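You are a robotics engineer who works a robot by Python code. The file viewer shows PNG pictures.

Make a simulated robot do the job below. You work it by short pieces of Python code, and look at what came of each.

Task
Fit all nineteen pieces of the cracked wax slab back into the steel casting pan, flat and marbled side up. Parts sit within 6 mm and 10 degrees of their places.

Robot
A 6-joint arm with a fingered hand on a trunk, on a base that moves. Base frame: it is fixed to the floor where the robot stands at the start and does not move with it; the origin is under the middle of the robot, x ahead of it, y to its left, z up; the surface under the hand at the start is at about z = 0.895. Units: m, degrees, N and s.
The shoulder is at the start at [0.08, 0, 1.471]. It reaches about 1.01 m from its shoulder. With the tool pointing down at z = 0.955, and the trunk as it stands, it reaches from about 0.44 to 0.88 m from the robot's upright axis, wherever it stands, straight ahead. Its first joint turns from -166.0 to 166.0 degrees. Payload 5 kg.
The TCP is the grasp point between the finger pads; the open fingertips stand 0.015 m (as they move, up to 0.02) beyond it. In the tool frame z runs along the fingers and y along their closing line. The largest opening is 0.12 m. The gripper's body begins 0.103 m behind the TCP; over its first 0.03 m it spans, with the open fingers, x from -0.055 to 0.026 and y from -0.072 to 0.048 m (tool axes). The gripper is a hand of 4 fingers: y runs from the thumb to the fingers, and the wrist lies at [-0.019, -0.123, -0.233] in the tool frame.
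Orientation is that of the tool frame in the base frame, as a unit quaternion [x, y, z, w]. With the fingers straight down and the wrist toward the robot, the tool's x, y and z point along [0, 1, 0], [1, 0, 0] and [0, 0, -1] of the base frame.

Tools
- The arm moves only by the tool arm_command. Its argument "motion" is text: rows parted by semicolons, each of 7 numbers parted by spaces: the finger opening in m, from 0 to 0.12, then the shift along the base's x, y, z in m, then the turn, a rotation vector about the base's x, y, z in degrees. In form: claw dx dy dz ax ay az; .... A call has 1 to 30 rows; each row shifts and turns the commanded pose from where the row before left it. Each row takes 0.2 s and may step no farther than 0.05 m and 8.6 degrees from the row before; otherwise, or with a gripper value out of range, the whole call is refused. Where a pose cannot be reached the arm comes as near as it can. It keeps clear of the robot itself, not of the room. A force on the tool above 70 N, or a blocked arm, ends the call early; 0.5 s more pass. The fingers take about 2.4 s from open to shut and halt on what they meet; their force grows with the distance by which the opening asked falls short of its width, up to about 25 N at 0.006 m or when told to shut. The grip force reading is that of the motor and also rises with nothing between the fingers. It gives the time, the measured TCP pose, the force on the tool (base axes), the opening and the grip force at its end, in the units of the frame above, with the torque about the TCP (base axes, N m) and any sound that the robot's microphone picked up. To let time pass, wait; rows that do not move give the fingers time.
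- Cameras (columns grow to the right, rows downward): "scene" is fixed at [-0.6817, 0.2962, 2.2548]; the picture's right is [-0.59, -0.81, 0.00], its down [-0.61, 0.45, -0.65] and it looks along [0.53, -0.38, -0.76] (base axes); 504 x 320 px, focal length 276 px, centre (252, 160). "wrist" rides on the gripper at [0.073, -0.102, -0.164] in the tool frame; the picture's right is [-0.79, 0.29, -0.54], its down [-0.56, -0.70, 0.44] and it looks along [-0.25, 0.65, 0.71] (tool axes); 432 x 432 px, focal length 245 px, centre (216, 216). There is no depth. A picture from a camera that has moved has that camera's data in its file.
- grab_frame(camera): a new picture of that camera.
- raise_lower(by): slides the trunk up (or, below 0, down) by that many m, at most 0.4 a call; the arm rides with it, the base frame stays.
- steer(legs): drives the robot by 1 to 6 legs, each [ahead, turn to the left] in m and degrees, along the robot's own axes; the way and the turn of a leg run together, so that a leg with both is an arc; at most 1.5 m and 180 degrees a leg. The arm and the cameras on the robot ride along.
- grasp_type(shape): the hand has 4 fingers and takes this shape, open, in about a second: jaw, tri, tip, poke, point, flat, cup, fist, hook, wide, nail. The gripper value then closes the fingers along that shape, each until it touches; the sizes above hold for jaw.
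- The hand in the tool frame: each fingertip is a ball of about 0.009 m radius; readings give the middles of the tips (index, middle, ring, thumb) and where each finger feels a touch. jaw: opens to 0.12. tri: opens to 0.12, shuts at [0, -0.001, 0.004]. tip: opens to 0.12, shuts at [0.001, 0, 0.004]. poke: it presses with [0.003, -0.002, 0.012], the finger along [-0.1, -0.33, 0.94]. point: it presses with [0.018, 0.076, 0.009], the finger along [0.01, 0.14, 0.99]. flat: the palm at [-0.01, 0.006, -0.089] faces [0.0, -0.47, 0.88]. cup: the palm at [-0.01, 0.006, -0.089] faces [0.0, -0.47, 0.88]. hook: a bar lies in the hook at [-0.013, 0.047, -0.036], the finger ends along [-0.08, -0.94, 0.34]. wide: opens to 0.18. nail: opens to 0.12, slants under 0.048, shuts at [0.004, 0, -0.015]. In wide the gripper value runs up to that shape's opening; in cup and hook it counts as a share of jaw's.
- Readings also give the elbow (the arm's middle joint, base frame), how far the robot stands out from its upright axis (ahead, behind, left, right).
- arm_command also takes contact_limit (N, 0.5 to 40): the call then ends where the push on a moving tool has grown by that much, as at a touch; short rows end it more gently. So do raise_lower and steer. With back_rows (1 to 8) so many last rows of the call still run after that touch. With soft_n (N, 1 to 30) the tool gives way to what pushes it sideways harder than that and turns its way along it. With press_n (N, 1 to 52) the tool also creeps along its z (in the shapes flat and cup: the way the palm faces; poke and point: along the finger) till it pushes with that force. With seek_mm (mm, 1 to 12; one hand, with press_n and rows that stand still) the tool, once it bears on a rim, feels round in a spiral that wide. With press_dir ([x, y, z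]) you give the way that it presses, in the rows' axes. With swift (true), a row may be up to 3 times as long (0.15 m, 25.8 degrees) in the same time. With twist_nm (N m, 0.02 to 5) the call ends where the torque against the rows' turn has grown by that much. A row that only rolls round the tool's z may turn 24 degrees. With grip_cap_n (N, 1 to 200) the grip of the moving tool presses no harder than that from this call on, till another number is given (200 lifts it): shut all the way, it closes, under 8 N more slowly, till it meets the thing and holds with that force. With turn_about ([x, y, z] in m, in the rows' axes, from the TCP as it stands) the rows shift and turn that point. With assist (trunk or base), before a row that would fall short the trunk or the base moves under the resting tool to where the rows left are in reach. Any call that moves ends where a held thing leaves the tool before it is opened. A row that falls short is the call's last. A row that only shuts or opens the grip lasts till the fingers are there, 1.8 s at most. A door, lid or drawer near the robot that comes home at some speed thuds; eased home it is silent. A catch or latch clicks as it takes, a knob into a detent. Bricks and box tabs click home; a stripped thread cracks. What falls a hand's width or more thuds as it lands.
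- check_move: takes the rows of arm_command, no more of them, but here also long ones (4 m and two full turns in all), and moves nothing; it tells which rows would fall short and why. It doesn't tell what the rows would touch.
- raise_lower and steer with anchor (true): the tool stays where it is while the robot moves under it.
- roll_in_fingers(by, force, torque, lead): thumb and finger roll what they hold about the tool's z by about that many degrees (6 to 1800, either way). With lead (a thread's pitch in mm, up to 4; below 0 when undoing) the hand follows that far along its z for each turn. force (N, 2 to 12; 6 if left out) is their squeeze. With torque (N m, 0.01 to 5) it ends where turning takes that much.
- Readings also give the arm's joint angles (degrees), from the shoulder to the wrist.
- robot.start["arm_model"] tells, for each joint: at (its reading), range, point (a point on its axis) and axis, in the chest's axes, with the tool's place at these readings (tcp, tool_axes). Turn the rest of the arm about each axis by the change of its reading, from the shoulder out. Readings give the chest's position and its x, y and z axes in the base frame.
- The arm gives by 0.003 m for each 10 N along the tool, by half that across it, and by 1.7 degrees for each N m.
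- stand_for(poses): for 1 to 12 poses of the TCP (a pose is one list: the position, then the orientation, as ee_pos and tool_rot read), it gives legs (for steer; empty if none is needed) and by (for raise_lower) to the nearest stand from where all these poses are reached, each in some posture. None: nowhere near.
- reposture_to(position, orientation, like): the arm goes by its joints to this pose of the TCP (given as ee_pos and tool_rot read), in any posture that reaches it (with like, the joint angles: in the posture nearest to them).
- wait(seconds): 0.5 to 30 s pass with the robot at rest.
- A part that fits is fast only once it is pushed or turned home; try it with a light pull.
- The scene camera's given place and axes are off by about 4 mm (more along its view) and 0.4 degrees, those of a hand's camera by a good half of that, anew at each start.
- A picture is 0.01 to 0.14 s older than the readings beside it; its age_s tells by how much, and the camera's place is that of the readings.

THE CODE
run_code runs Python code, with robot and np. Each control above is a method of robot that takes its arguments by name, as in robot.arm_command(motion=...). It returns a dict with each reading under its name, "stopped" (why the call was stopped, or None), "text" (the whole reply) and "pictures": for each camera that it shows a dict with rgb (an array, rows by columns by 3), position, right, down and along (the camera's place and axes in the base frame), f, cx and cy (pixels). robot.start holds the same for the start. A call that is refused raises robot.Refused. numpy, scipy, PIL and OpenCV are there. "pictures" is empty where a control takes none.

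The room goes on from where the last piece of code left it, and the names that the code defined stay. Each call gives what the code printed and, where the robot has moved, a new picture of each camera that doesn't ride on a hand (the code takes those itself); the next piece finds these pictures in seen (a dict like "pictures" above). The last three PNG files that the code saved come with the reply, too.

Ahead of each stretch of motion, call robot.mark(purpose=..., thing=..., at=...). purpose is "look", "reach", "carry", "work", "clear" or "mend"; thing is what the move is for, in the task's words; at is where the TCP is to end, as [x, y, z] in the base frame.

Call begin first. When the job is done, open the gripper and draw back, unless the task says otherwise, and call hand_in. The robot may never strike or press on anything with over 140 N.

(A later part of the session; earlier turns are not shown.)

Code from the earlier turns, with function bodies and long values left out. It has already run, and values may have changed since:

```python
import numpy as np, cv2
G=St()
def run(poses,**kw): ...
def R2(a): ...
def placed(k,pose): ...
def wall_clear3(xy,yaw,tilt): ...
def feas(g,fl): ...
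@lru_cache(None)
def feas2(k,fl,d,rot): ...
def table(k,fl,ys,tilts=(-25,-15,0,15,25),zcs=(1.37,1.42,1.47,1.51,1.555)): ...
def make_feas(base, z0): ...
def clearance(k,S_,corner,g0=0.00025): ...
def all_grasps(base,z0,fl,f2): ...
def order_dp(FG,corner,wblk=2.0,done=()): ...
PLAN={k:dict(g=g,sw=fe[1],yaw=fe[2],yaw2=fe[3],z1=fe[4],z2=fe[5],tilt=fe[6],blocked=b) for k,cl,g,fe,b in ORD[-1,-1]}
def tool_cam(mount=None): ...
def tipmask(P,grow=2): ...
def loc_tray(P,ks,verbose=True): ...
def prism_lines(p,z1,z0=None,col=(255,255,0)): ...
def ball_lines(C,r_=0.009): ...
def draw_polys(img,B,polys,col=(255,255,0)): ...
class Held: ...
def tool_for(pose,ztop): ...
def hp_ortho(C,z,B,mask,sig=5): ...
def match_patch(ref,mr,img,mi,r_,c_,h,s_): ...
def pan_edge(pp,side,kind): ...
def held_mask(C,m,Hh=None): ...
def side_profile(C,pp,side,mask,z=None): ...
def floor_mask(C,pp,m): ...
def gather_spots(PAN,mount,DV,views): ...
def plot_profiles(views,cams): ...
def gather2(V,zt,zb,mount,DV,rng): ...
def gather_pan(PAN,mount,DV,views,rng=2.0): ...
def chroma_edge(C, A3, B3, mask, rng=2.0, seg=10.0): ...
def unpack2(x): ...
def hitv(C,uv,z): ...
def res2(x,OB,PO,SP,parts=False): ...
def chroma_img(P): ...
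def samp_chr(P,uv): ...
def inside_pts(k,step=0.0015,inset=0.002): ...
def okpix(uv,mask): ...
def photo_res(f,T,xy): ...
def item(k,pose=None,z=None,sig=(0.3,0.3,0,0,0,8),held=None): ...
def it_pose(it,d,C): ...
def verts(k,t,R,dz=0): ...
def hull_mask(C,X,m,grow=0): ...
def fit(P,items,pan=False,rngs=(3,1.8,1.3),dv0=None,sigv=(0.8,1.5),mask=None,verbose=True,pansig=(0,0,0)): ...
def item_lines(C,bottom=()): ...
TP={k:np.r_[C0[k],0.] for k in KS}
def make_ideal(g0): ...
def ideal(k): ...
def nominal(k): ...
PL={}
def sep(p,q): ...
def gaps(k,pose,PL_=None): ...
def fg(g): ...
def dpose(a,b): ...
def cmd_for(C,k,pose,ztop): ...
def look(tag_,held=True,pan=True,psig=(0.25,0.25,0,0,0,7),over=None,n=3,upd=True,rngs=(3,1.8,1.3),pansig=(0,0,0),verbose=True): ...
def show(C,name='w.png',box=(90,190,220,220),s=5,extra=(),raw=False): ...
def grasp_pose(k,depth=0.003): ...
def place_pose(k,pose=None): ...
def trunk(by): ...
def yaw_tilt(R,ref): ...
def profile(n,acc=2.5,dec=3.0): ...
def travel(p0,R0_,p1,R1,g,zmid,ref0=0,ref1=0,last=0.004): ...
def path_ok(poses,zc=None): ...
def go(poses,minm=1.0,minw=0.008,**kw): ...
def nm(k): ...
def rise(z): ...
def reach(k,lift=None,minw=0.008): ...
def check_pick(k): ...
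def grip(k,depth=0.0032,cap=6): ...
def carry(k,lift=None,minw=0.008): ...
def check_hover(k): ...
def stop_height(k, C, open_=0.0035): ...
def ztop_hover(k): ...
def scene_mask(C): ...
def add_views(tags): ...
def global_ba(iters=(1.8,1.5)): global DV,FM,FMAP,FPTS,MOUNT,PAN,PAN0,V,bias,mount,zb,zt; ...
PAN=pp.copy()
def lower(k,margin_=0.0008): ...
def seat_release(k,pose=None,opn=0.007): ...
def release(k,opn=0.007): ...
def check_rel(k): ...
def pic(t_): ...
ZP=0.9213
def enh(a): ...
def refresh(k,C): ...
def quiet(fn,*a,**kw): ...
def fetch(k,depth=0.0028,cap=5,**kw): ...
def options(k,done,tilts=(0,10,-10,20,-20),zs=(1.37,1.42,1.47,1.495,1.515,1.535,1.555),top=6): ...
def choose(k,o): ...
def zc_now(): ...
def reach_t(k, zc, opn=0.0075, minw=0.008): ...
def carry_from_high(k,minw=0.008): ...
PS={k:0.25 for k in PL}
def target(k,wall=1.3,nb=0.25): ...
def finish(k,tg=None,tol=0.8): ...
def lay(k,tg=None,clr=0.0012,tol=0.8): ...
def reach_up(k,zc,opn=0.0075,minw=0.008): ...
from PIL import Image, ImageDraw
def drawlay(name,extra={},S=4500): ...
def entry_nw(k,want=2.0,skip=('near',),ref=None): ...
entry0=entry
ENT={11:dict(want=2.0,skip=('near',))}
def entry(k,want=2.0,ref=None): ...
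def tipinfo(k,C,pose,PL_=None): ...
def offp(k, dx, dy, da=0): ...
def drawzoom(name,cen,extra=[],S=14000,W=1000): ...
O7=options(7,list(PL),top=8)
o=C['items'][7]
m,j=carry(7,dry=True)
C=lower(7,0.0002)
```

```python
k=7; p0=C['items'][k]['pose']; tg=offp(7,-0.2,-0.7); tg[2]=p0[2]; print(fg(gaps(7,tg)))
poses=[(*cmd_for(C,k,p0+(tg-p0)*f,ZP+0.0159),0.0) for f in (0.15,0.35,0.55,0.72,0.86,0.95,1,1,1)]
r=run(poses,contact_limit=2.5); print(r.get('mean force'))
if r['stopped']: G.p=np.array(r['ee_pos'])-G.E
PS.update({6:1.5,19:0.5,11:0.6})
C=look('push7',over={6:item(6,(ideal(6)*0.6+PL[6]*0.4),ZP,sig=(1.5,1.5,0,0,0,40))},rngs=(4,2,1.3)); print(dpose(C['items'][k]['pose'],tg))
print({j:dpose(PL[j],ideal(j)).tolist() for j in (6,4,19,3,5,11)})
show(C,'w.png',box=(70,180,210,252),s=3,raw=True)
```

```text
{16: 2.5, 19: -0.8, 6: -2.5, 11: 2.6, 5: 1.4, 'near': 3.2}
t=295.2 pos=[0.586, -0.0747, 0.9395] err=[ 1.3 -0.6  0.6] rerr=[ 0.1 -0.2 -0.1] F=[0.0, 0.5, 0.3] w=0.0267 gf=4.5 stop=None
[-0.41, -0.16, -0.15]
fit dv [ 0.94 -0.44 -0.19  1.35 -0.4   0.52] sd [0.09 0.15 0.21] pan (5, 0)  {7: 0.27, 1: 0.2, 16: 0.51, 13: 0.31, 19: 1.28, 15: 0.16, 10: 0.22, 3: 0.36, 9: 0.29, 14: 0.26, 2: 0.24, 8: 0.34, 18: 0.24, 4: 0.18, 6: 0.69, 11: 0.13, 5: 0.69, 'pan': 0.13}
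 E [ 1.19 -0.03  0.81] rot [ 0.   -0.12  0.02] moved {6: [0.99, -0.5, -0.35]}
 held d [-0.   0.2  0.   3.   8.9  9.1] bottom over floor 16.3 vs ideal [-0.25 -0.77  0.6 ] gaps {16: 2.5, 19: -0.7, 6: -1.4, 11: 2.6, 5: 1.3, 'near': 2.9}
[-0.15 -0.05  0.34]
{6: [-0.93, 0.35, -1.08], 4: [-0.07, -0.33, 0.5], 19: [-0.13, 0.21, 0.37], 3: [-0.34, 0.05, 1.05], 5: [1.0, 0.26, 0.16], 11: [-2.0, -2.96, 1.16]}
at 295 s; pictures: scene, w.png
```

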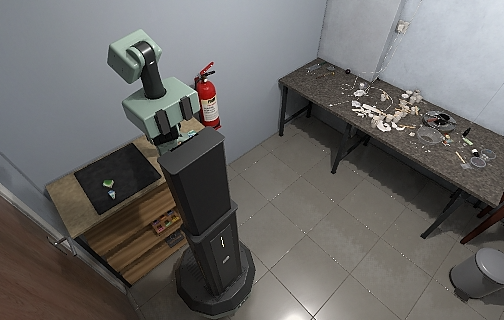

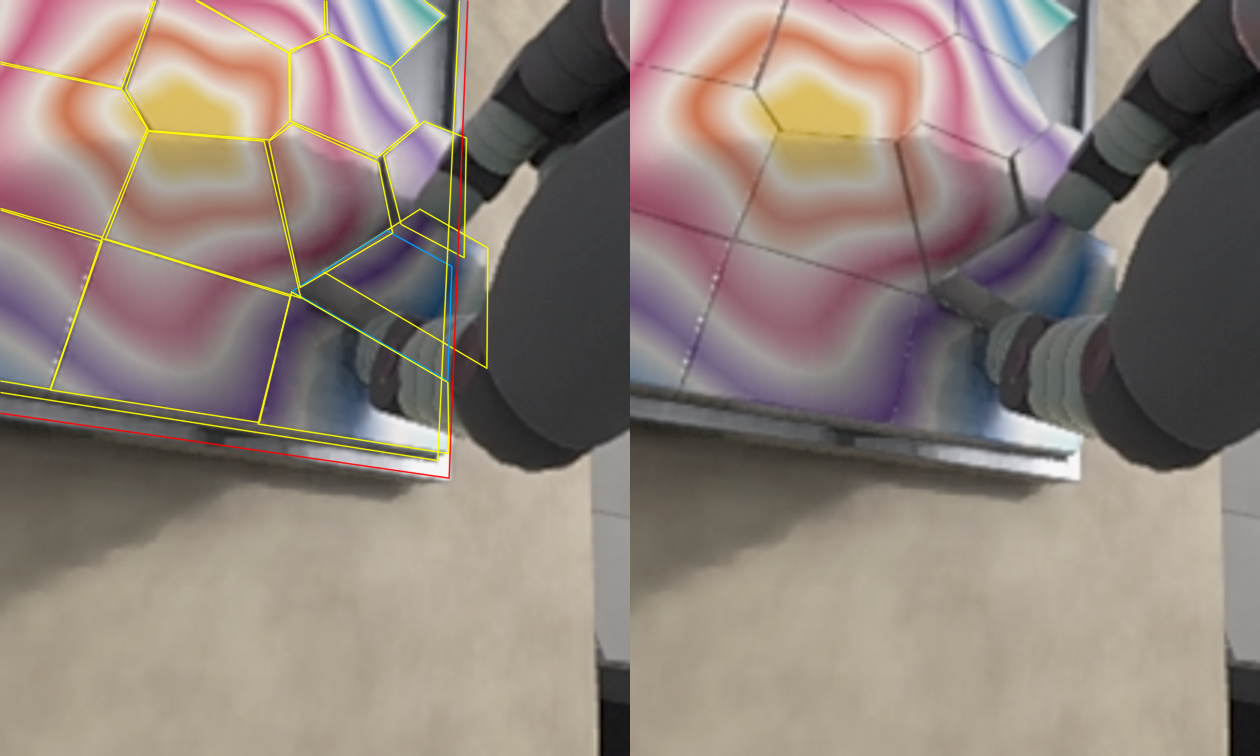

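```python
k=7; p0=C['items'][k]['pose']; tg=p0.copy(); tg[:2]+=R2(PAN[2])@np.array([-0.4,0.35])*1e-3
p,R=cmd_for(C,k,tg,ZP+0.0157)
r=run([(p,R,0.0)]*3); print(r.get('mean force'))
C=look('seat7'); print(dpose(C['items'][k]['pose'],p0))
show(C,'w.png',box=(130,220,110,110),s=6,raw=True)
```

```text
t=295.9 pos=[0.5847, -0.0727, 0.9395] err=[0.5 1.1 1.2] rerr=[ 0.1 -0.2 -0.1] F=[0.0, 0.4, 0.2] w=0.0267 gf=4.3 stop=None
[0.1, -0.01, -0.08]
fit dv [-0.26 -0.18  0.78  1.31 -1.23  0.38] sd [0.09 0.14 0.21] pan (5, 0)  {7: 0.34, 1: 0.19, 16: 0.53, 13: 0.29, 19: 1.25, 15: 0.15, 10: 0.21, 3: 0.36, 9: 0.28, 14: 0.27, 2: 0.24, 8: 0.34, 18: 0.24, 4: 0.17, 6: 0.72, 11: 0.17, 5: 0.72, 'pan': 0.52}
 E [0.94 0.28 1.14] rot [-0.03 -0.1   0.01] moved {}
 held d [ 0.1  0.1 -0.   3.1  8.6 23.4] bottom over floor 16.1 vs ideal [-0.95 -0.13 -0.23] gaps {16: 2.5, 19: -0.4, 6: -0.4, 11: 3.1, 5: 0.8, 'near': 2.3}
[-0.7   0.64 -0.83]
at 296 s; pictures: scene, w.png
```

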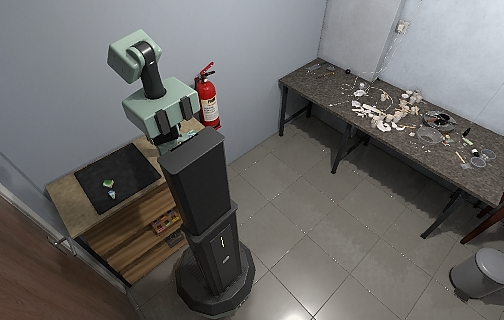

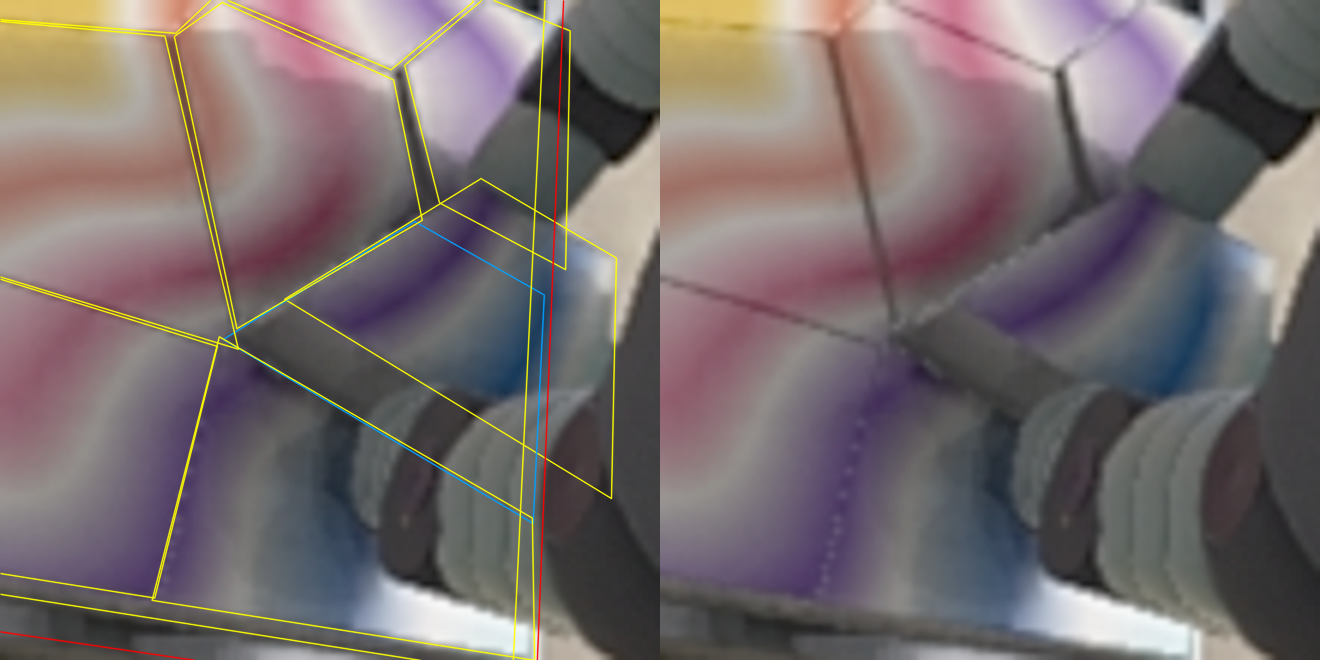

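```python
C=release(7)
print({j:dpose(PL[j],ideal(j)).tolist() for j in (7,6,4,19,3,5,11)})
show(C,'w.png',box=(70,180,210,252),s=3,raw=True)
```

```text
t=297.4 pos=[0.5849, -0.0727, 0.9396] err=[0.7 1.1 1.3] rerr=[ 0.1 -0.2 -0.1] F=[-0.3, -0.2, -0.2] w=0.0363 gf=0.1 stop=None
 6dof [  1.2   1.6  -0.7  14.2  -4.6 -11.6] med 0.39 npho 288
fit dv [-0.21 -0.09  0.79  1.19 -1.21  0.05] sd [0.09 0.14 0.21] pan (5, 0)  {1: 0.2, 16: 0.53, 13: 0.29, 19: 1.3, 15: 0.16, 10: 0.21, 3: 0.37, 9: 0.28, 14: 0.26, 2: 0.24, 8: 0.35, 18: 0.26, 4: 0.17, 6: 0.59, 11: 0.2, 5: 0.51, 7: 0.35, 'pan': 0.34}
 E [1.1  0.28 1.23] rot [-0.03 -0.1  -0.  ] moved {7: [1.74, 2.44, -1.12]}
 laid 7 vs ideal [ 0.8   2.31 -1.35] {16: 0.4, 19: -2.4, 6: 0.2, 11: 5.5, 5: -2.2, 'near': 4.1}
{7: [0.8, 2.31, -1.35], 6: [-0.78, 0.25, -1.13], 4: [-0.01, -0.32, 0.49], 19: [-0.11, 0.24, 0.4], 3: [-0.3, 0.08, 0.99], 5: [0.96, 0.32, 0.26], 11: [-2.0, -2.96, 1.16]}
at 297 s; pictures: scene, w.png
```

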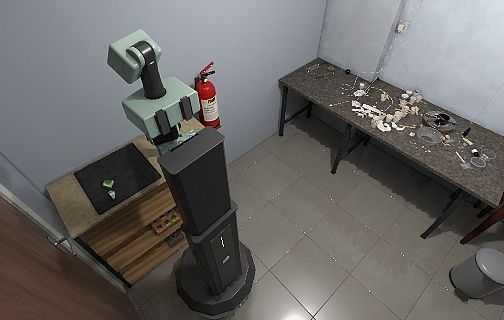

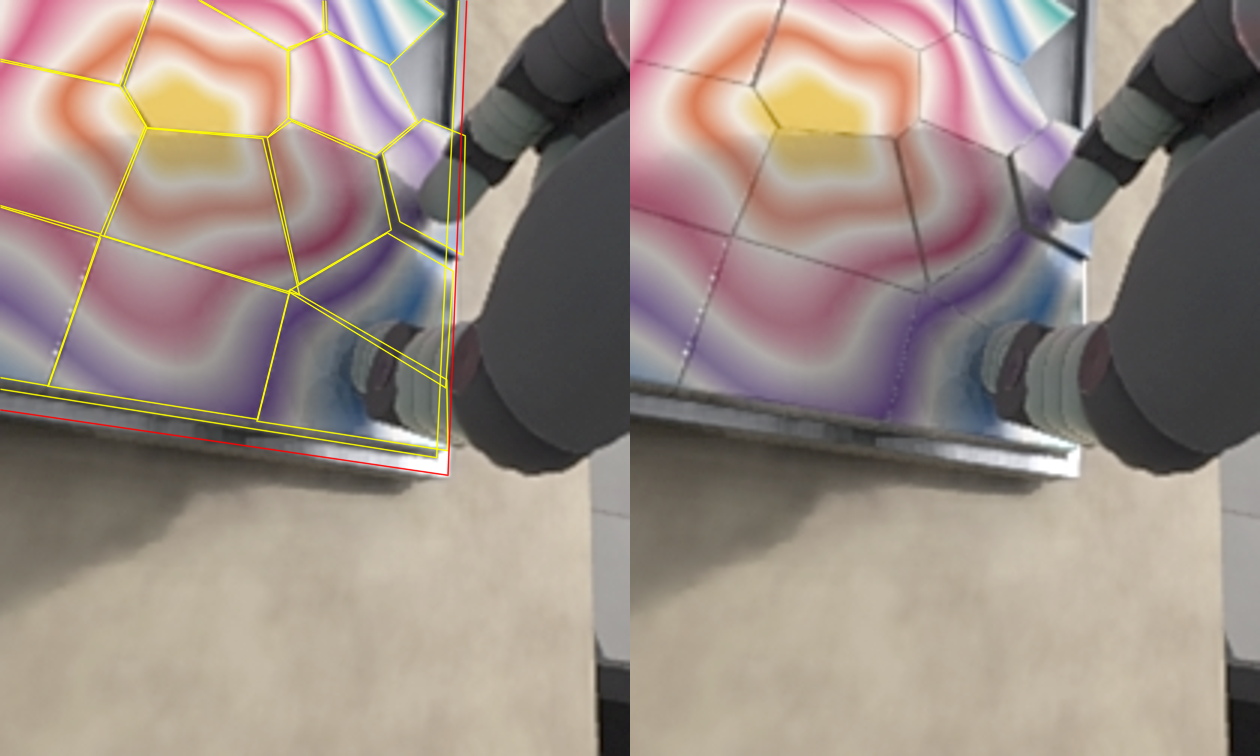

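```python
PL[7]=offp(7,0.3,0.9,-0.3); PS[7]=1.0; print(fg(gaps(7,PL[7])))
O17=options(17,list(PL),top=8)
e=entry0(17); print(dpose(e,ideal(17)),fg(gaps(17,e)))
e2=entry_nw(17,2.0,('near',)); print(dpose(e2,ideal(17)),fg(gaps(17,e2)))
print(fg(gaps(17,ideal(17))))
drawzoom('lay.png',ideal(17)[:2]+[0,-0.0],[(17,ideal(17),'red'),(17,e2,'green'),(12,ideal(12),'red')],S=7000)
for o in O17[:8]:
    g=o[1]; print(g['a'],g['b'],round(g['an'],1),round(g['w'],4),round(g['off'],4),[((ideal(17)[:2]+R2(ideal(17)[2])@c-PAN[:2])@R2(PAN[2])*1e3).round(1) for c in (g['ca'],g['cb'])])
print(((placed(17,ideal(17))-PAN[:2])@R2(PAN[2])*1e3).round(1), (ideal(17)[:2]-PAN[:2])@R2(PAN[2])*1e3)
print()
O12=options(12,list(PL),top=8)
for o in O12[:8]:
    g=o[1]; print(g['a'],g['b'],round(g['an'],1),round(g['w'],4),round(g['off'],4),[((ideal(12)[:2]+R2(ideal(12)[2])@c-PAN[:2])@R2(PAN[2])*1e3).round(1) for c in (g['ca'],g['cb'])])
print(((placed(12,ideal(12))-PAN[:2])@R2(PAN[2])*1e3).round(1), (ideal(12)[:2]-PAN[:2])@R2(PAN[2])*1e3)
```

```text
{16: 1.3, 19: -1.8, 6: -0.4, 11: 4.2, 5: -0.4, 'near': 3.5}
17 0 c5.4 (2, 4) an18 off5 mg7 -60->27 t0 [-9, -9, -3, 0, 2, 4, 7] [4, 10, 16, 19, 22, 25, 27] idx/thumb over [[4], []] wall 282 nb 37
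17 1 c6.0 (2, 4) an18 off5 mg7 -60->27 t10 [-8, -3, 2, 5, 7, 10, 12] [0, 6, 12, 15, 17, 20, 22] idx/thumb over [[4], []] wall 299 nb 37
17 2 c7.1 (0, 3) an16 off6 mg4 12->100 t0 [-3, 9, 23, 31, 37, 41, 44] [-9, -9, -9, -7, -3, 0, 3] idx/thumb over [[11], [18]] wall 297 nb 27
17 3 c7.4 (2, 4) an18 off5 mg7 119->-152 t20 [-9, -5, 0, 3, 6, 9, 13] [-9, -9, -4, -1, 1, 3, 6] idx/thumb over [[], [4]] wall 146 nb 37
17 4 c7.4 (0, 3) an20 off3 mg4 9->97 t0 [-3, 9, 23, 31, 36, 39, 42] [-9, -9, -9, -6, -3, 0, 3] idx/thumb over [[11], [18]] wall 296 nb 24
17 5 c8.2 (2, 4) an19 off5 mg6 116->-154 t20 [-9, -4, 1, 4, 7, 10, 13] [-9, -9, -5, -2, 0, 2, 5] idx/thumb over [[], [18, 4]] wall 149 nb 38
[-2.14 -3.86 -0.09] {18: 0.7, 4: 4.2, 11: 1.1, 'near': 0.8}
[-3.64 -4.76  0.48] {18: 1.9, 4: 6.1, 11: 1.9, 'near': -1.0}
{18: 0.3, 4: 0.0, 11: -2.4, 'near': 3.5}
2 4 18.2 0.0276 0.005 [array([-38.5,  -5.4]), array([-81.7, -20.2])]
2 4 18.2 0.0276 0.005 [array([-38.5,  -5.4]), array([-81.7, -20.2])]
0 3 16.6 0.0525 0.0057 [array([-64.1, -59.2]), array([-66.7,  11.3])]
2 4 18.2 0.0276 0.005 [array([-38.5,  -5.4]), array([-81.7, -20.2])]
0 3 21.0 0.0523 0.0035 [array([-64.1, -59.2]), array([-62.7,  11.1])]
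2 4 19.3 0.0276 0.0053 [array([-38. ,  -6.2]), array([-81.7, -19.2])]
[[-72.2 -52.1]
 [-62.9 -49. ]
 [-42.6 -15.8]
 [-55.    1.9]
 [-72.3   2.5]] [-61.23207463 -21.26950926]

12 0 c1.8 (2, 4) an2 off0 mg14 55->10 t0 [3, 16, 29, 36, 39, 38, 36] [7, 18, 25, 28, 31, 34, 33] idx/thumb over [[8], []] wall 192 nb 55
12 1 c2.0 (2, 4) an5 off0 mg13 58->13 t0 [4, 16, 30, 37, 39, 37, 36] [8, 18, 24, 27, 30, 33, 32] idx/thumb over [[8], []] wall 192 nb 57
12 2 c2.3 (0, 3) an8 off0 mg19 135->90 t0 [-6, 0, 5, 8, 12, 12, 6] [-9, -8, -1, 3, 3, -9, -9] idx/thumb over [[18], []] wall 110 nb 44
12 3 c2.7 (0, 3) an11 off0 mg20 133->88 t0 [-5, 0, 5, 9, 12, 13, 9] [-9, -8, 0, 3, 6, -9, -9] idx/thumb over [[18], []] wall 113 nb 45
12 4 c3.0 (0, 3) an8 off0 mg19 -44->-89 t0 [0, 5, 11, 14, 16, 19, 22] [5, 14, 20, 23, 26, 29, 31] idx/thumb over [[], [18]] wall 209 nb 44
12 5 c3.4 (0, 3) an11 off0 mg20 -46->-91 t0 [0, 4, 10, 13, 16, 18, 21] [6, 13, 19, 22, 25, 28, 30] idx/thumb over [[], [18]] wall 210 nb 45
12 6 c5.6 (2, 4) an15 off1 mg9 -113->-159 t20 [-9, -9, -4, 0, 3, -9, -9] [-9, -6, 0, 2, 4, 7, 10] idx/thumb over [[], [8]] wall 167 nb 63
12 7 c5.6 (2, 4) an15 off1 mg9 -113->-159 t10 [-9, -9, -6, -1, 2, -9, -9] [-9, -9, -4, -1, 1, 4, 7] idx/thumb over [[], [8]] wall 140 nb 63
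2 4 2.4 0.0485 0.0005 [array([-81.2, -76.1]), array([-14.8, -73.7])]
2 4 5.3 0.0486 0.0001 [array([-81.2, -78.1]), array([-14.9, -72.7])]
0 3 8.6 0.0424 0.0004 [array([-42.9, -46.2]), array([ -51.6, -105.9])]
0 3 11.2 0.0424 0.0004 [array([-42. , -46.4]), array([ -52.6, -105.9])]
0 3 8.6 0.0424 0.0004 [array([-42.9, -46.2]), array([ -51.6, -105.9])]
0 3 11.2 0.0424 0.0004 [array([-42. , -46.4]), array([ -52.6, -105.9])]
2 4 15.7 0.0496 0.0007 [array([-81.2, -83.1]), array([-15.2, -68.7])]
2 4 15.7 0.0496 0.0007 [array([-81.2, -83.1]), array([-15.2, -68.7])]
[[-24.8 -60.9]
 [-63.7 -49.5]
 [-72.3 -52.8]
 [-72.2 -96.9]
 [-22.1 -96.8]] [-48.95755182 -75.7449188 ]
at 297 s; pictures: lay.png
```

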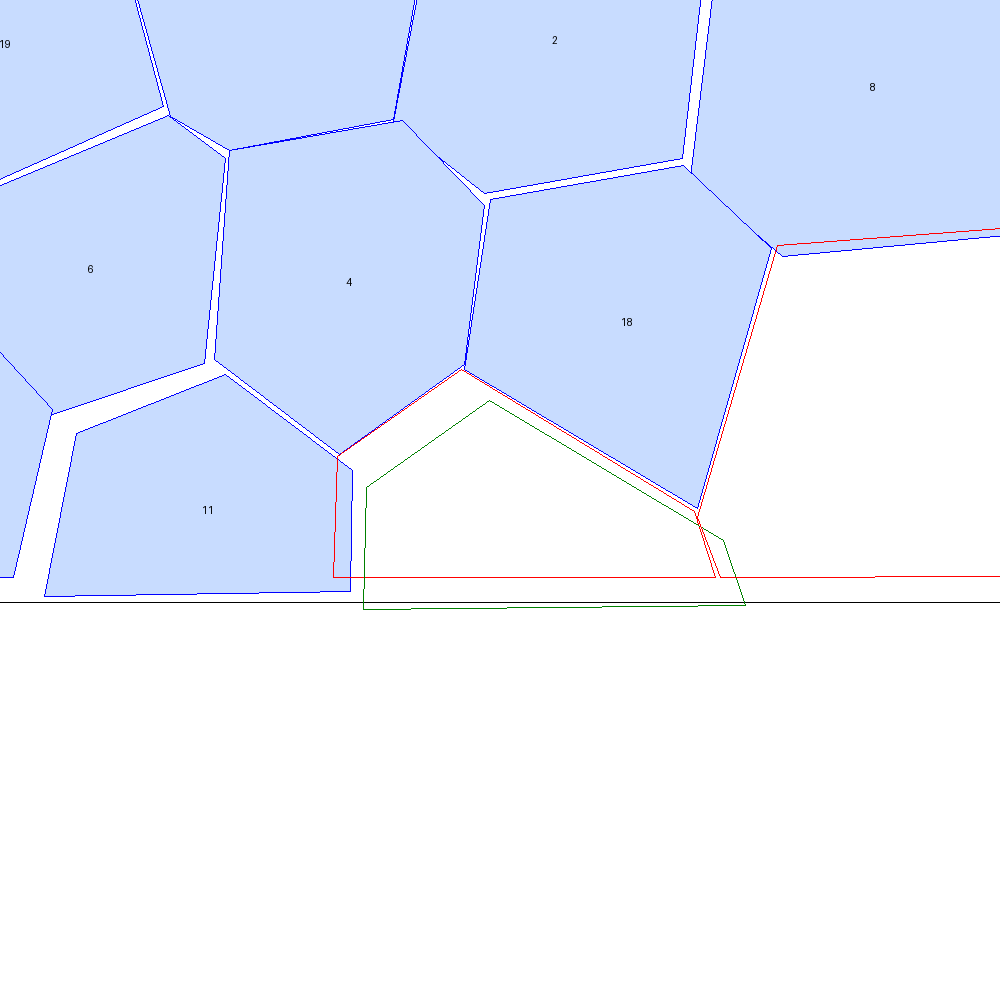

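```python
S_=seen['scene'] if 'scene' in seen else robot.grab_frame(camera='scene')['pictures']['scene']
def cast(u,v,z):
    d=np.array(S_['along'])+np.array(S_['right'])*(u-S_['cx'])/S_['f']+np.array(S_['down'])*(v-S_['cy'])/S_['f']; p=np.array(S_['position'])
    return p+d*(z-p[2])/d[2]
print('door foot',cast(128,296,0).round(2),cast(146,319,0).round(2))
print('table corners',cast(46,187,0.895).round(2),cast(74,240,0.895).round(2))
print({k:(np.round(TP[k][:2],2).tolist(),int(PLAN[k]['yaw'])) for k in PLAN})
Image.fromarray(S_['rgb']).crop((0,100,252,320)).resize((1008,880),Image.LANCZOS).save('s.png')
choose(17,O17[0]); p,R=grasp_pose(17); print(p, p+R@np.array([-0.019,-0.123,-0.233]), p+R@np.array([0.073,-0.102,-0.164]))
```

```text
door foot [0.34 0.71 0.  ] [0.12 0.66 0.  ]
table corners [0.82 0.73 0.9 ] [0.37 0.68 0.9 ]
{1: ([0.8, 0.54], 24), 16: ([0.53, 0.49], -24), 13: ([0.61, 0.33], 132), 19: ([0.51, 0.29], 12), 15: ([0.56, 0.22], -15), 10: ([0.67, 0.35], 3), 3: ([0.81, 0.38], -57), 9: ([0.67, 0.51], -38), 14: ([0.59, 0.51], 12), 2: ([0.82, 0.45], 34), 8: ([0.69, 0.23], -82), 18: ([0.52, 0.36], 12), 4: ([0.8, 0.31], 22), 6: ([0.75, 0.38], 39), 5: ([0.79, 0.24], 47), 7: ([0.72, 0.31], -54), 11: ([0.63, 0.21], 23), 17: ([0.54, 0.43], -60), 12: ([0.63, 0.42], 57)}
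[0.54829933 0.42863159 0.92050347] [0.47153948 0.52660059 1.15350347] [0.56204784 0.55330708 1.08450347]
at 297 s; pictures: s.png
```

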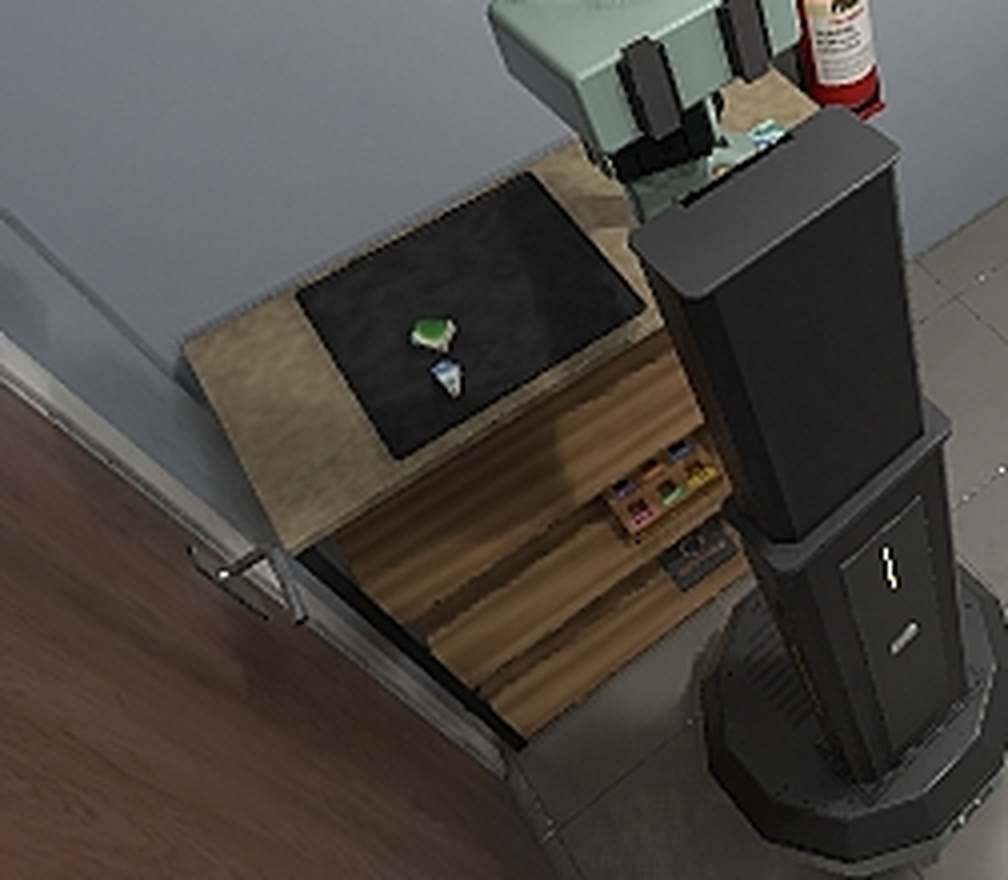

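```python
ENT[17]=dict(want=2.2,skip=('near',))
C=quiet(reach,17,rise(ZP+0.025))
show(C,'w.png',box=(70,180,210,252),s=3,raw=True)
o=C['items'][17]; print(o['d'].round(2),o['med'],o['npho'])
```

```text
t=301.5 F=[-0.8, 0.3, -0.6] w=0.0359 gf=0.1 stop=None
  fit  [0.18 0.28 0.39] pan (0, 0)   med max 0.39
 E [ 1.72 -1.31  0.45] rot [-0.37  0.02 -0.04] moved {}
 target True 0.31 172 [ 0.08  0.06  0.    0.    0.   -1.18]
[ 0.08  0.06  0.    0.    0.   -1.18] 0.31 172
at 302 s; pictures: scene, w.png
```

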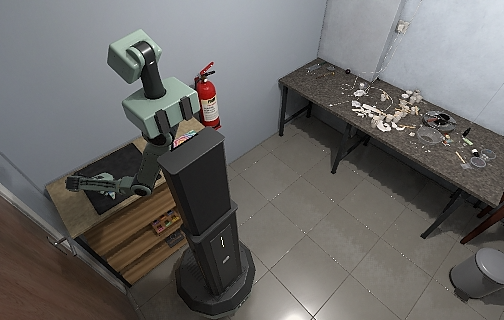

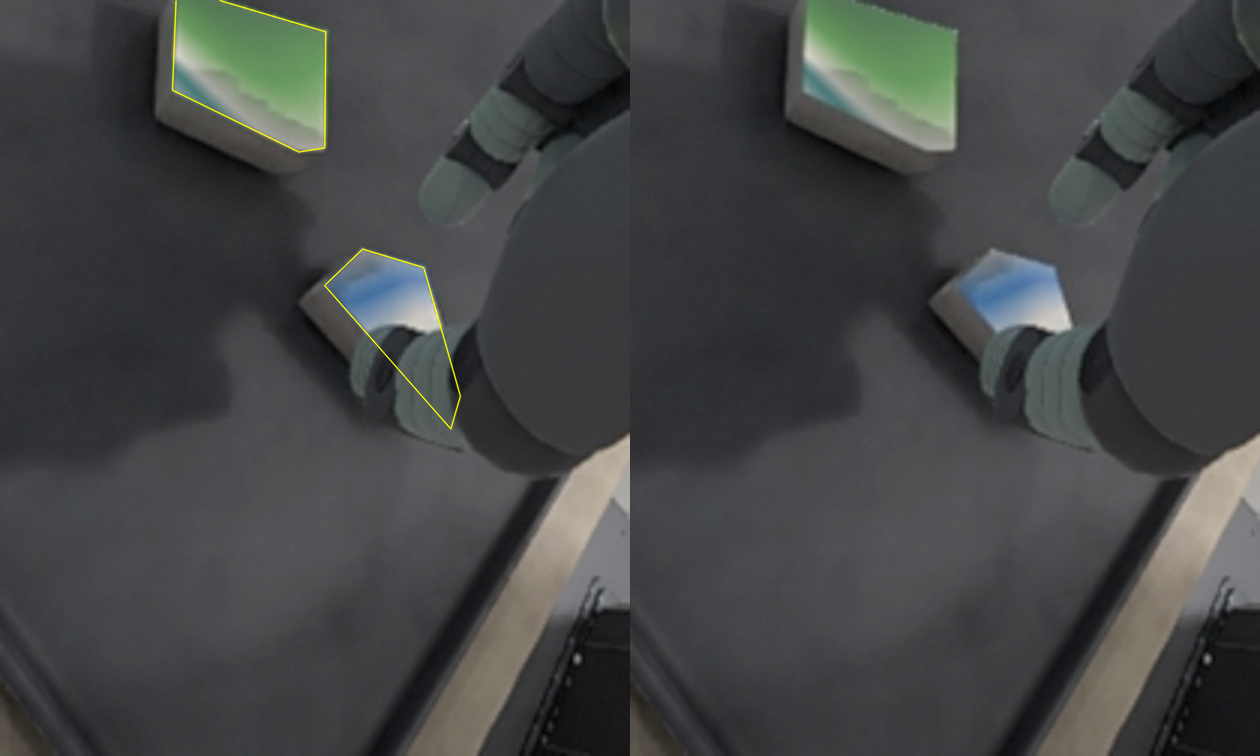

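```python
C=grip(17,0.003,4.0)
o=C['items'][17]
print(carry(17,dry=True))
show(C,'w.png',box=(70,180,210,252),s=3,raw=True)
```

```text
t=303.9 pos=[0.5485, 0.4304, 0.9209] err=[1.8 0.4 0.8] rerr=[-0.2 -0.1 -0. ] F=[0.4, 0.5, 0.6] w=0.0205 gf=3.4 stop=None
 touch [[0.0004, 0.0129, 0.0047], None, None, [-0.0019, -0.0133, 0.0039]]
fit dv [ 0.99 -1.98  0.39  0.9   0.73 -0.81] sd [0.17 0.29 0.35] pan (0, 0)  {17: 0.31, 12: 0.41}
 grip: moved [ 7.000e-02  8.500e-01 -0.000e+00  2.000e-02  1.000e-02 -2.966e+01] E [ 1.71 -1.37 -0.33] depth 3.8 w 20.5/27.6 npho 129
 entry [-3.94 -4.99  0.48] {18: 2.1, 4: 6.4, 11: 2.1, 'near': -1.4}
([10, 9, 7, 6, 8, 12, 18, 25, 32, 39, 44, 46, 44, 41, 36, 31, 27, 26, 26, 27, 27, 27], array([ 55.,  15.,   0.,  81.,  36., -86., -74.]))
at 304 s; pictures: scene, w.png
```

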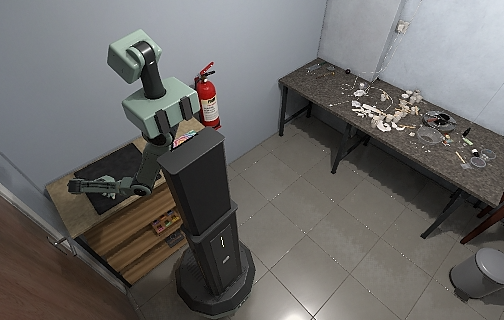

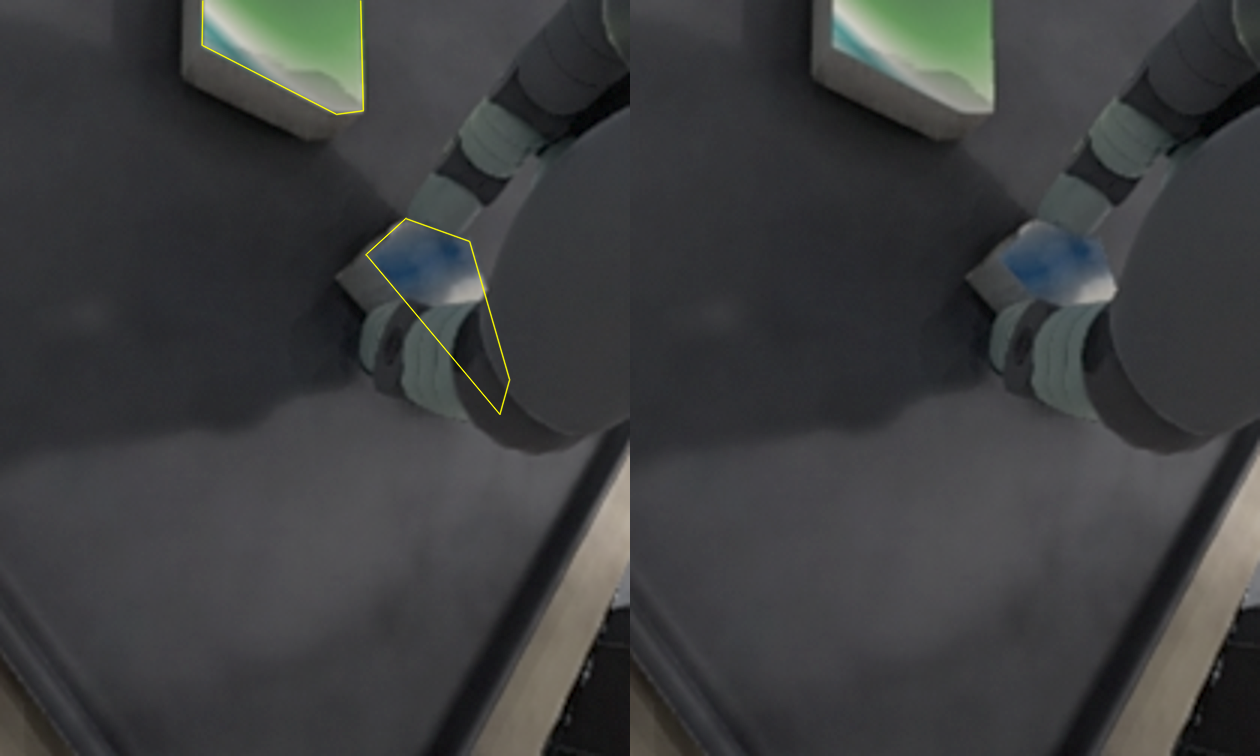

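```python
C=carry(17)
show(C,'w.png',box=(70,180,210,252),s=3,raw=True)
tipinfo(17,C,G.en); tipinfo(17,C,ideal(17)); print(fg(gaps(17,ideal(17))))
print({j:dpose(PL[j],ideal(j)).tolist() for j in (7,6,4,18,8,5,11)})
```

```text
entry [-3.94 -4.99  0.48] {18: 2.1, 4: 6.4, 11: 2.1, 'near': -1.4}
t=308.9 pos=[0.5872, -0.148, 0.9482] err=[2.7 0.2 0.6] rerr=[-0.1 -0.1 -0.3] F=[0.6, 0.9, 0.8] w=0.0215 gf=4.3 stop=None
fit dv [-0.42  0.41 -0.55  0.07  0.3   0.21] sd [0.24 0.15 0.26] pan (3, 0)  {17: 0.38, 1: 0.26, 16: 0.18, 13: 0.41, 19: 0.81, 3: 0.48, 4: 0.32, 6: 0.32, 11: 0.28, 5: 0.27, 7: 0.2, 'pan': 1.88}
 E [1.49 0.14 0.09] rot [-0.18 -0.09 -0.34] moved {7: [-0.08, -0.4, 0.65]}
 held d [-0.3  0.2 -0.1  3.9  9.   0.3] bottom over floor 25.6 vs ideal [-3.93 -3.62  0.13] gaps {18: 2.5, 4: 5.5, 11: 0.7, 'near': -1.0}
 entry [-3.94 -4.98  0.48] {18: 2.1, 4: 6.6, 11: 2.1, 'near': -1.4} off [ 0.01  1.36 -0.35] stop at 16.7
index 0 centre over underside 15.1 rim 29.3 {18: 9.7, 4: -1.3, 11: 12.6}
index 0.0035 centre over underside 15.1 rim 32.5 {18: 10.1, 4: -4.7, 11: 14.5}
thumb 0 centre over underside 16.5 rim -8.5 {}
thumb 0.0035 centre over underside 16.5 rim -11.8 {}
index 0 centre over underside 15.1 rim 34.0 {18: 13.0, 4: -7.6, 11: 13.9}
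index 0.0035 centre over underside 15.1 rim 37.3 {18: 14.7, 4: -11.0, 11: 15.8}
thumb 0 centre over underside 16.5 rim -3.9 {}
thumb 0.0035 centre over underside 16.5 rim -7.1 {}
{18: 0.3, 4: 0.1, 11: -2.4, 'near': 3.5}
{7: [0.08, 0.53, 0.35], 6: [-0.52, 0.2, -1.12], 4: [0.12, -0.28, 0.43], 18: [-0.1, -0.11, 0.17], 8: [-1.57, -1.12, 0.72], 5: [0.79, 0.18, 0.24], 11: [-1.89, -2.95, 1.07]}
at 309 s; pictures: scene, w.png
```

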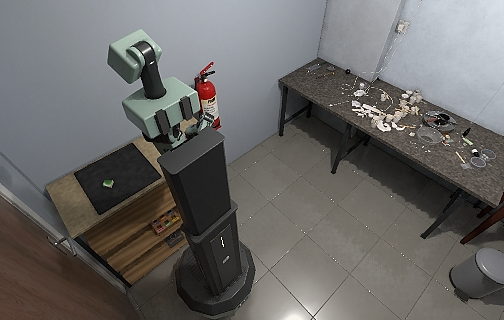

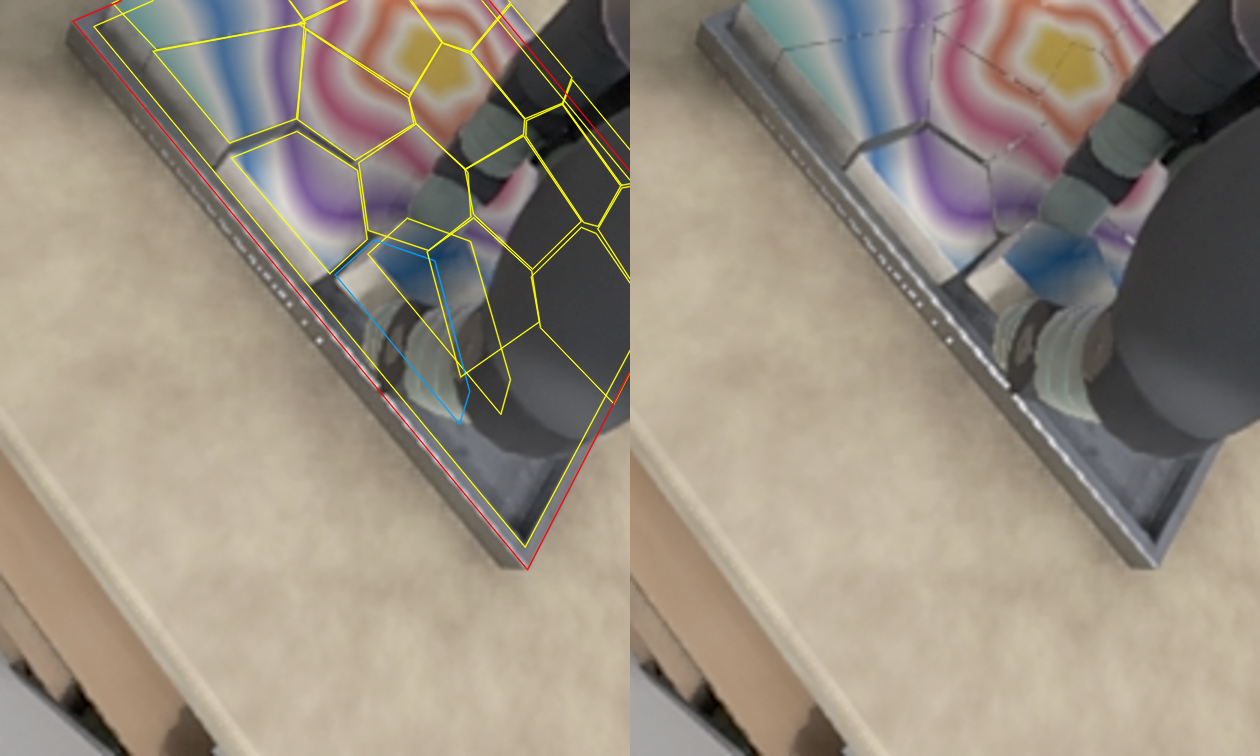

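```python
G.en=offp(17,-5.2,-4.6,0.13); print(fg(gaps(17,G.en)))
C=lower(17,-0.0005)
show(C,'w.png',box=(70,180,210,252),s=3,raw=True)
```

```text
{18: 2.4, 4: 7.1, 11: 2.3, 'near': -1.8}
t=310.5 pos=[0.5845, -0.1491, 0.9389] err=[0.4 0.8 0.7] rerr=[-0.2  0.1  0.2] F=[0.3, -0.7, 0.7] w=0.0218 gf=4.0 stop=None
fit dv [-2.11  0.86  0.41  0.02 -0.91  1.58] sd [0.22 0.14 0.25] pan (2, 0)  {17: 0.29, 1: 0.28, 16: 0.19, 13: 0.42, 19: 0.77, 3: 0.49, 4: 0.25, 6: 0.34, 11: 0.37, 5: 0.29, 7: 0.19, 'pan': 1.02}
 E [1.13 0.58 0.11] rot [-0.14 -0.05  0.13] moved {}
 held d [-0.1  0.2 -0.1  3.9  8.7  3.9] bottom over floor 16.2 vs ideal [-4.73 -4.75  0.39] gaps {18: 2.9, 4: 7.0, 11: 1.8, 'near': -2.1}
 wanted height 16.2 off [-0.27  0.58  0.26]
at 310 s; pictures: scene, w.png
```

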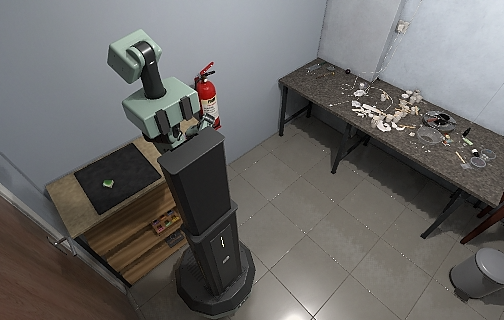

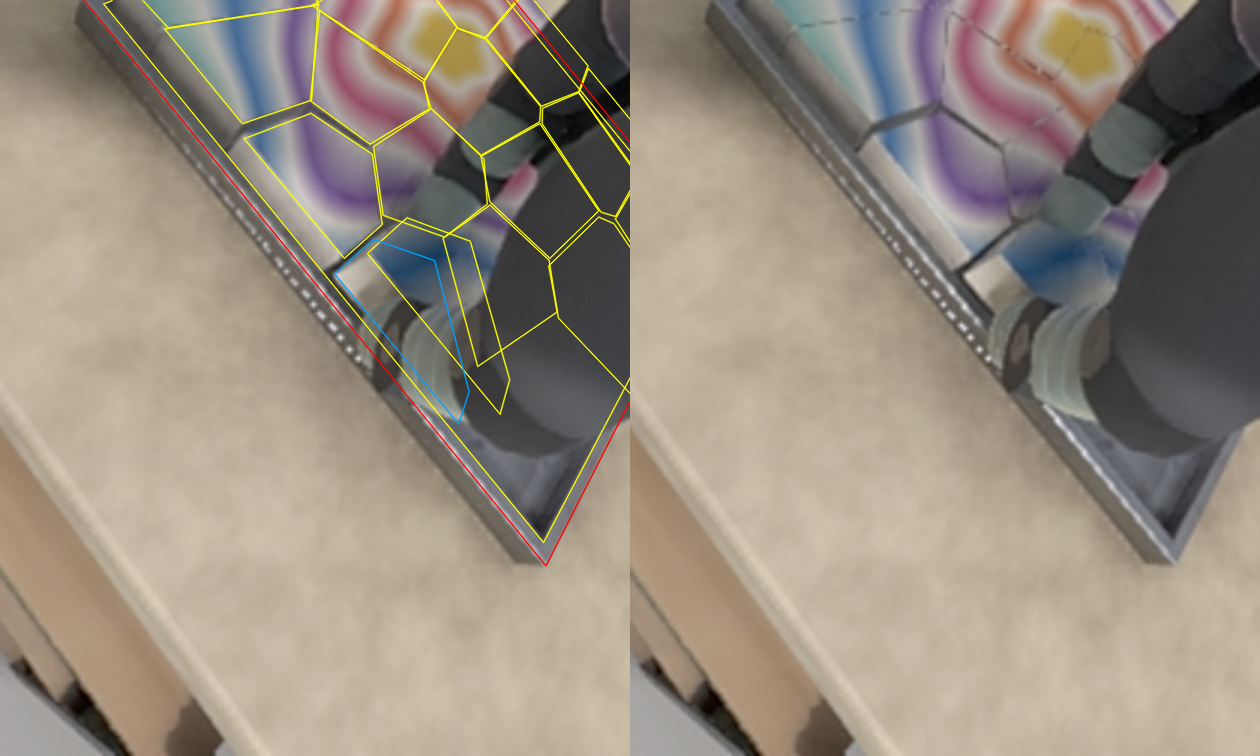

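```python
k=17; p0=C['items'][k]['pose']; da=dpose(p0,ideal(k))[2]
pts=[(-4.5,-3.3),(-3.6,-2.3),(-2.7,-1.2),(-1.9,-0.3),(-1.3,0.3),(-1.0,0.5),(-0.8,0.4),(-0.5,-0.15),(-0.5,-0.15),(-0.5,-0.15)]
poses=[(*cmd_for(C,k,offp(k,dx,dy,da),ZP+0.0160),0.0) for dx,dy in pts]
r=run(poses,contact_limit=2.5); print(r.get('mean force'))
if r['stopped']: G.p=np.array(r['ee_pos'])-G.E
PS.update({11:1.5,4:0.5})
C=look('push17',over={11:item(11,offp(11,-2.2,-0.4,0.5),ZP,sig=(1.5,1.5,0,0,0,40))},rngs=(4,2,1.3))
print({j:dpose(PL[j],ideal(j)).tolist() for j in (6,4,18,7,5,11)})
show(C,'w.png',box=(70,180,210,252),s=3,raw=True)
```

```text
t=312.6 pos=[0.5907, -0.1448, 0.9383] err=[2.2 0.6 0.2] rerr=[-0.2 -0.   0.2] F=[0.1, -0.2, 0.3] w=0.0218 gf=3.5 stop=None
[-0.51, 0.22, 0.45]
fit dv [-1.62  0.78 -0.3  -0.64  0.62  1.31] sd [0.17 0.14 0.2 ] pan (5, 0)  {17: 0.33, 1: 0.27, 16: 0.17, 13: 0.43, 19: 0.81, 3: 0.52, 4: 0.32, 6: 0.35, 11: 0.33, 5: 0.28, 7: 0.19, 'pan': 0.45}
 E [ 1.79  0.24 -0.2 ] rot [-0.21 -0.21  0.18] moved {11: [-0.1, 2.7, -1.07]}
 held d [-0.1  0.2 -0.1  4.   9.2  6.5] bottom over floor 15.7 vs ideal [ 0.3  -0.52  0.3 ] gaps {18: -0.1, 4: 0.6, 11: 1.0, 'near': 3.6}
{6: [-0.32, 0.16, -1.06], 4: [0.38, -0.18, 0.32], 18: [-0.1, -0.11, 0.17], 7: [0.26, 0.5, 0.35], 5: [0.89, -0.05, 0.13], 11: [-1.9, -0.23, -0.07]}
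at 313 s; pictures: scene, w.png
```

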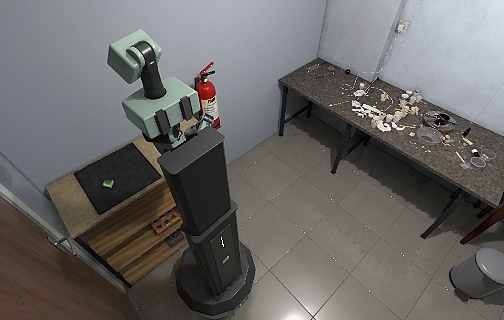

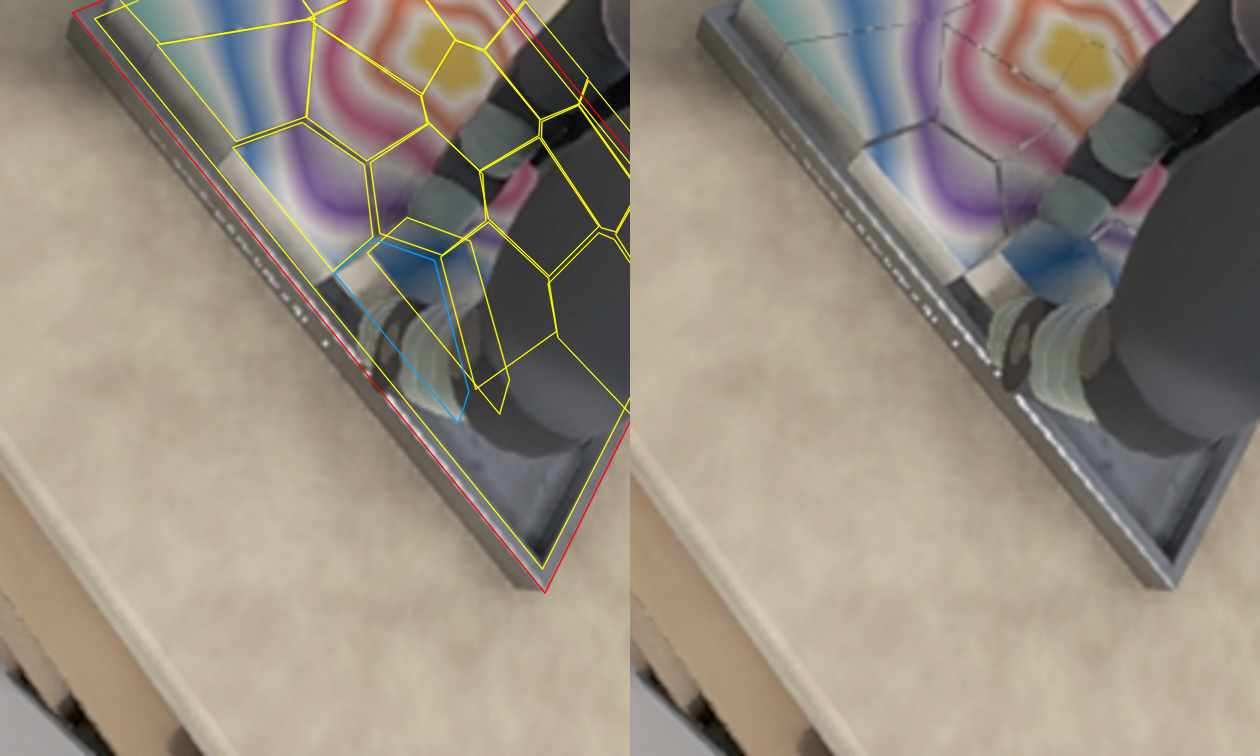

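```python
k=17; p0=C['items'][k]['pose']; tg=p0.copy(); tg[:2]+=R2(PAN[2])@np.array([-0.5,0.25])*1e-3
p,R=cmd_for(C,k,tg,ZP+0.0159)
r=run([(p,R,0.0)]*3); print(r.get('mean force'))
C=look('seat17'); print(dpose(C['items'][k]['pose'],p0))
g=gaps(17,C['items'][k]['pose'])
if np.abs(r['mean force']).max()<0.9 and g['near']>0.0022:
    C=release(17)
    print({j:dpose(PL[j],ideal(j)).tolist() for j in (17,6,4,18,7,5,11)})
show(C,'w.png',box=(70,180,210,252),s=3,raw=True)
```

```text
t=313.3 pos=[0.5906, -0.1448, 0.9381] err=[ 2.6  0.4 -0.2] rerr=[-0.2  0.1  0.2] F=[-0.1, -0.2, -0.3] w=0.0227 gf=3.7 stop=None
[-0.49, 0.2, -0.27]
fit dv [-1.63  0.69 -0.26 -0.81  0.48  1.44] sd [0.17 0.13 0.2 ] pan (5, 0)  {17: 0.28, 1: 0.28, 16: 0.17, 13: 0.42, 19: 0.82, 3: 0.47, 4: 0.25, 6: 0.34, 11: 0.31, 5: 0.29, 7: 0.19, 'pan': 0.32}
 E [ 2.2  -0.01 -0.6 ] rot [-0.24 -0.2   0.17] moved {}
 held d [-0.4 -0.  -0.1  2.2  6.   0.4] bottom over floor 15.5 vs ideal [ 0.22 -1.07  0.63] gaps {18: -0.3, 4: 1.2, 11: 1.5, 'near': 3.3}
[-0.08 -0.54  0.34]
t=314.5 pos=[0.5907, -0.1449, 0.9382] err=[ 2.7  0.3 -0.1] rerr=[-0.2  0.1  0.2] F=[-0.1, 0.3, 0.5] w=0.0285 gf=0.0 stop=None
 6dof [-0.8  1.9 -0.3 -1.8  5.1 17.2] med 0.23 npho 179
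fit dv [-1.65  0.59 -0.24  0.34  0.21  1.82] sd [0.17 0.12 0.2 ] pan (4, 0)  {1: 0.26, 16: 0.17, 13: 0.43, 19: 0.79, 3: 0.5, 18: 0.44, 4: 0.4, 6: 0.34, 11: 0.34, 5: 0.3, 7: 0.19, 17: 0.24, 'pan': 0.38}
 E [ 2.3  -0.2  -0.57] rot [-0.18 -0.22  0.21] moved {11: [-0.1, 0.52, 0.26], 17: [-1.0, 2.21, 1.05]}
 laid 17 vs ideal [-0.79  1.14  1.68] {18: 1.1, 4: 0.2, 11: -0.4, 'near': 2.2}
{17: [-0.79, 1.14, 1.68], 6: [-0.25, 0.01, -1.05], 4: [0.51, -0.37, 0.36], 18: [-0.0, -0.03, 0.13], 7: [0.36, 0.45, 0.33], 5: [0.95, -0.21, 0.11], 11: [-1.97, 0.26, 0.2]}
at 315 s; pictures: scene, w.png
```

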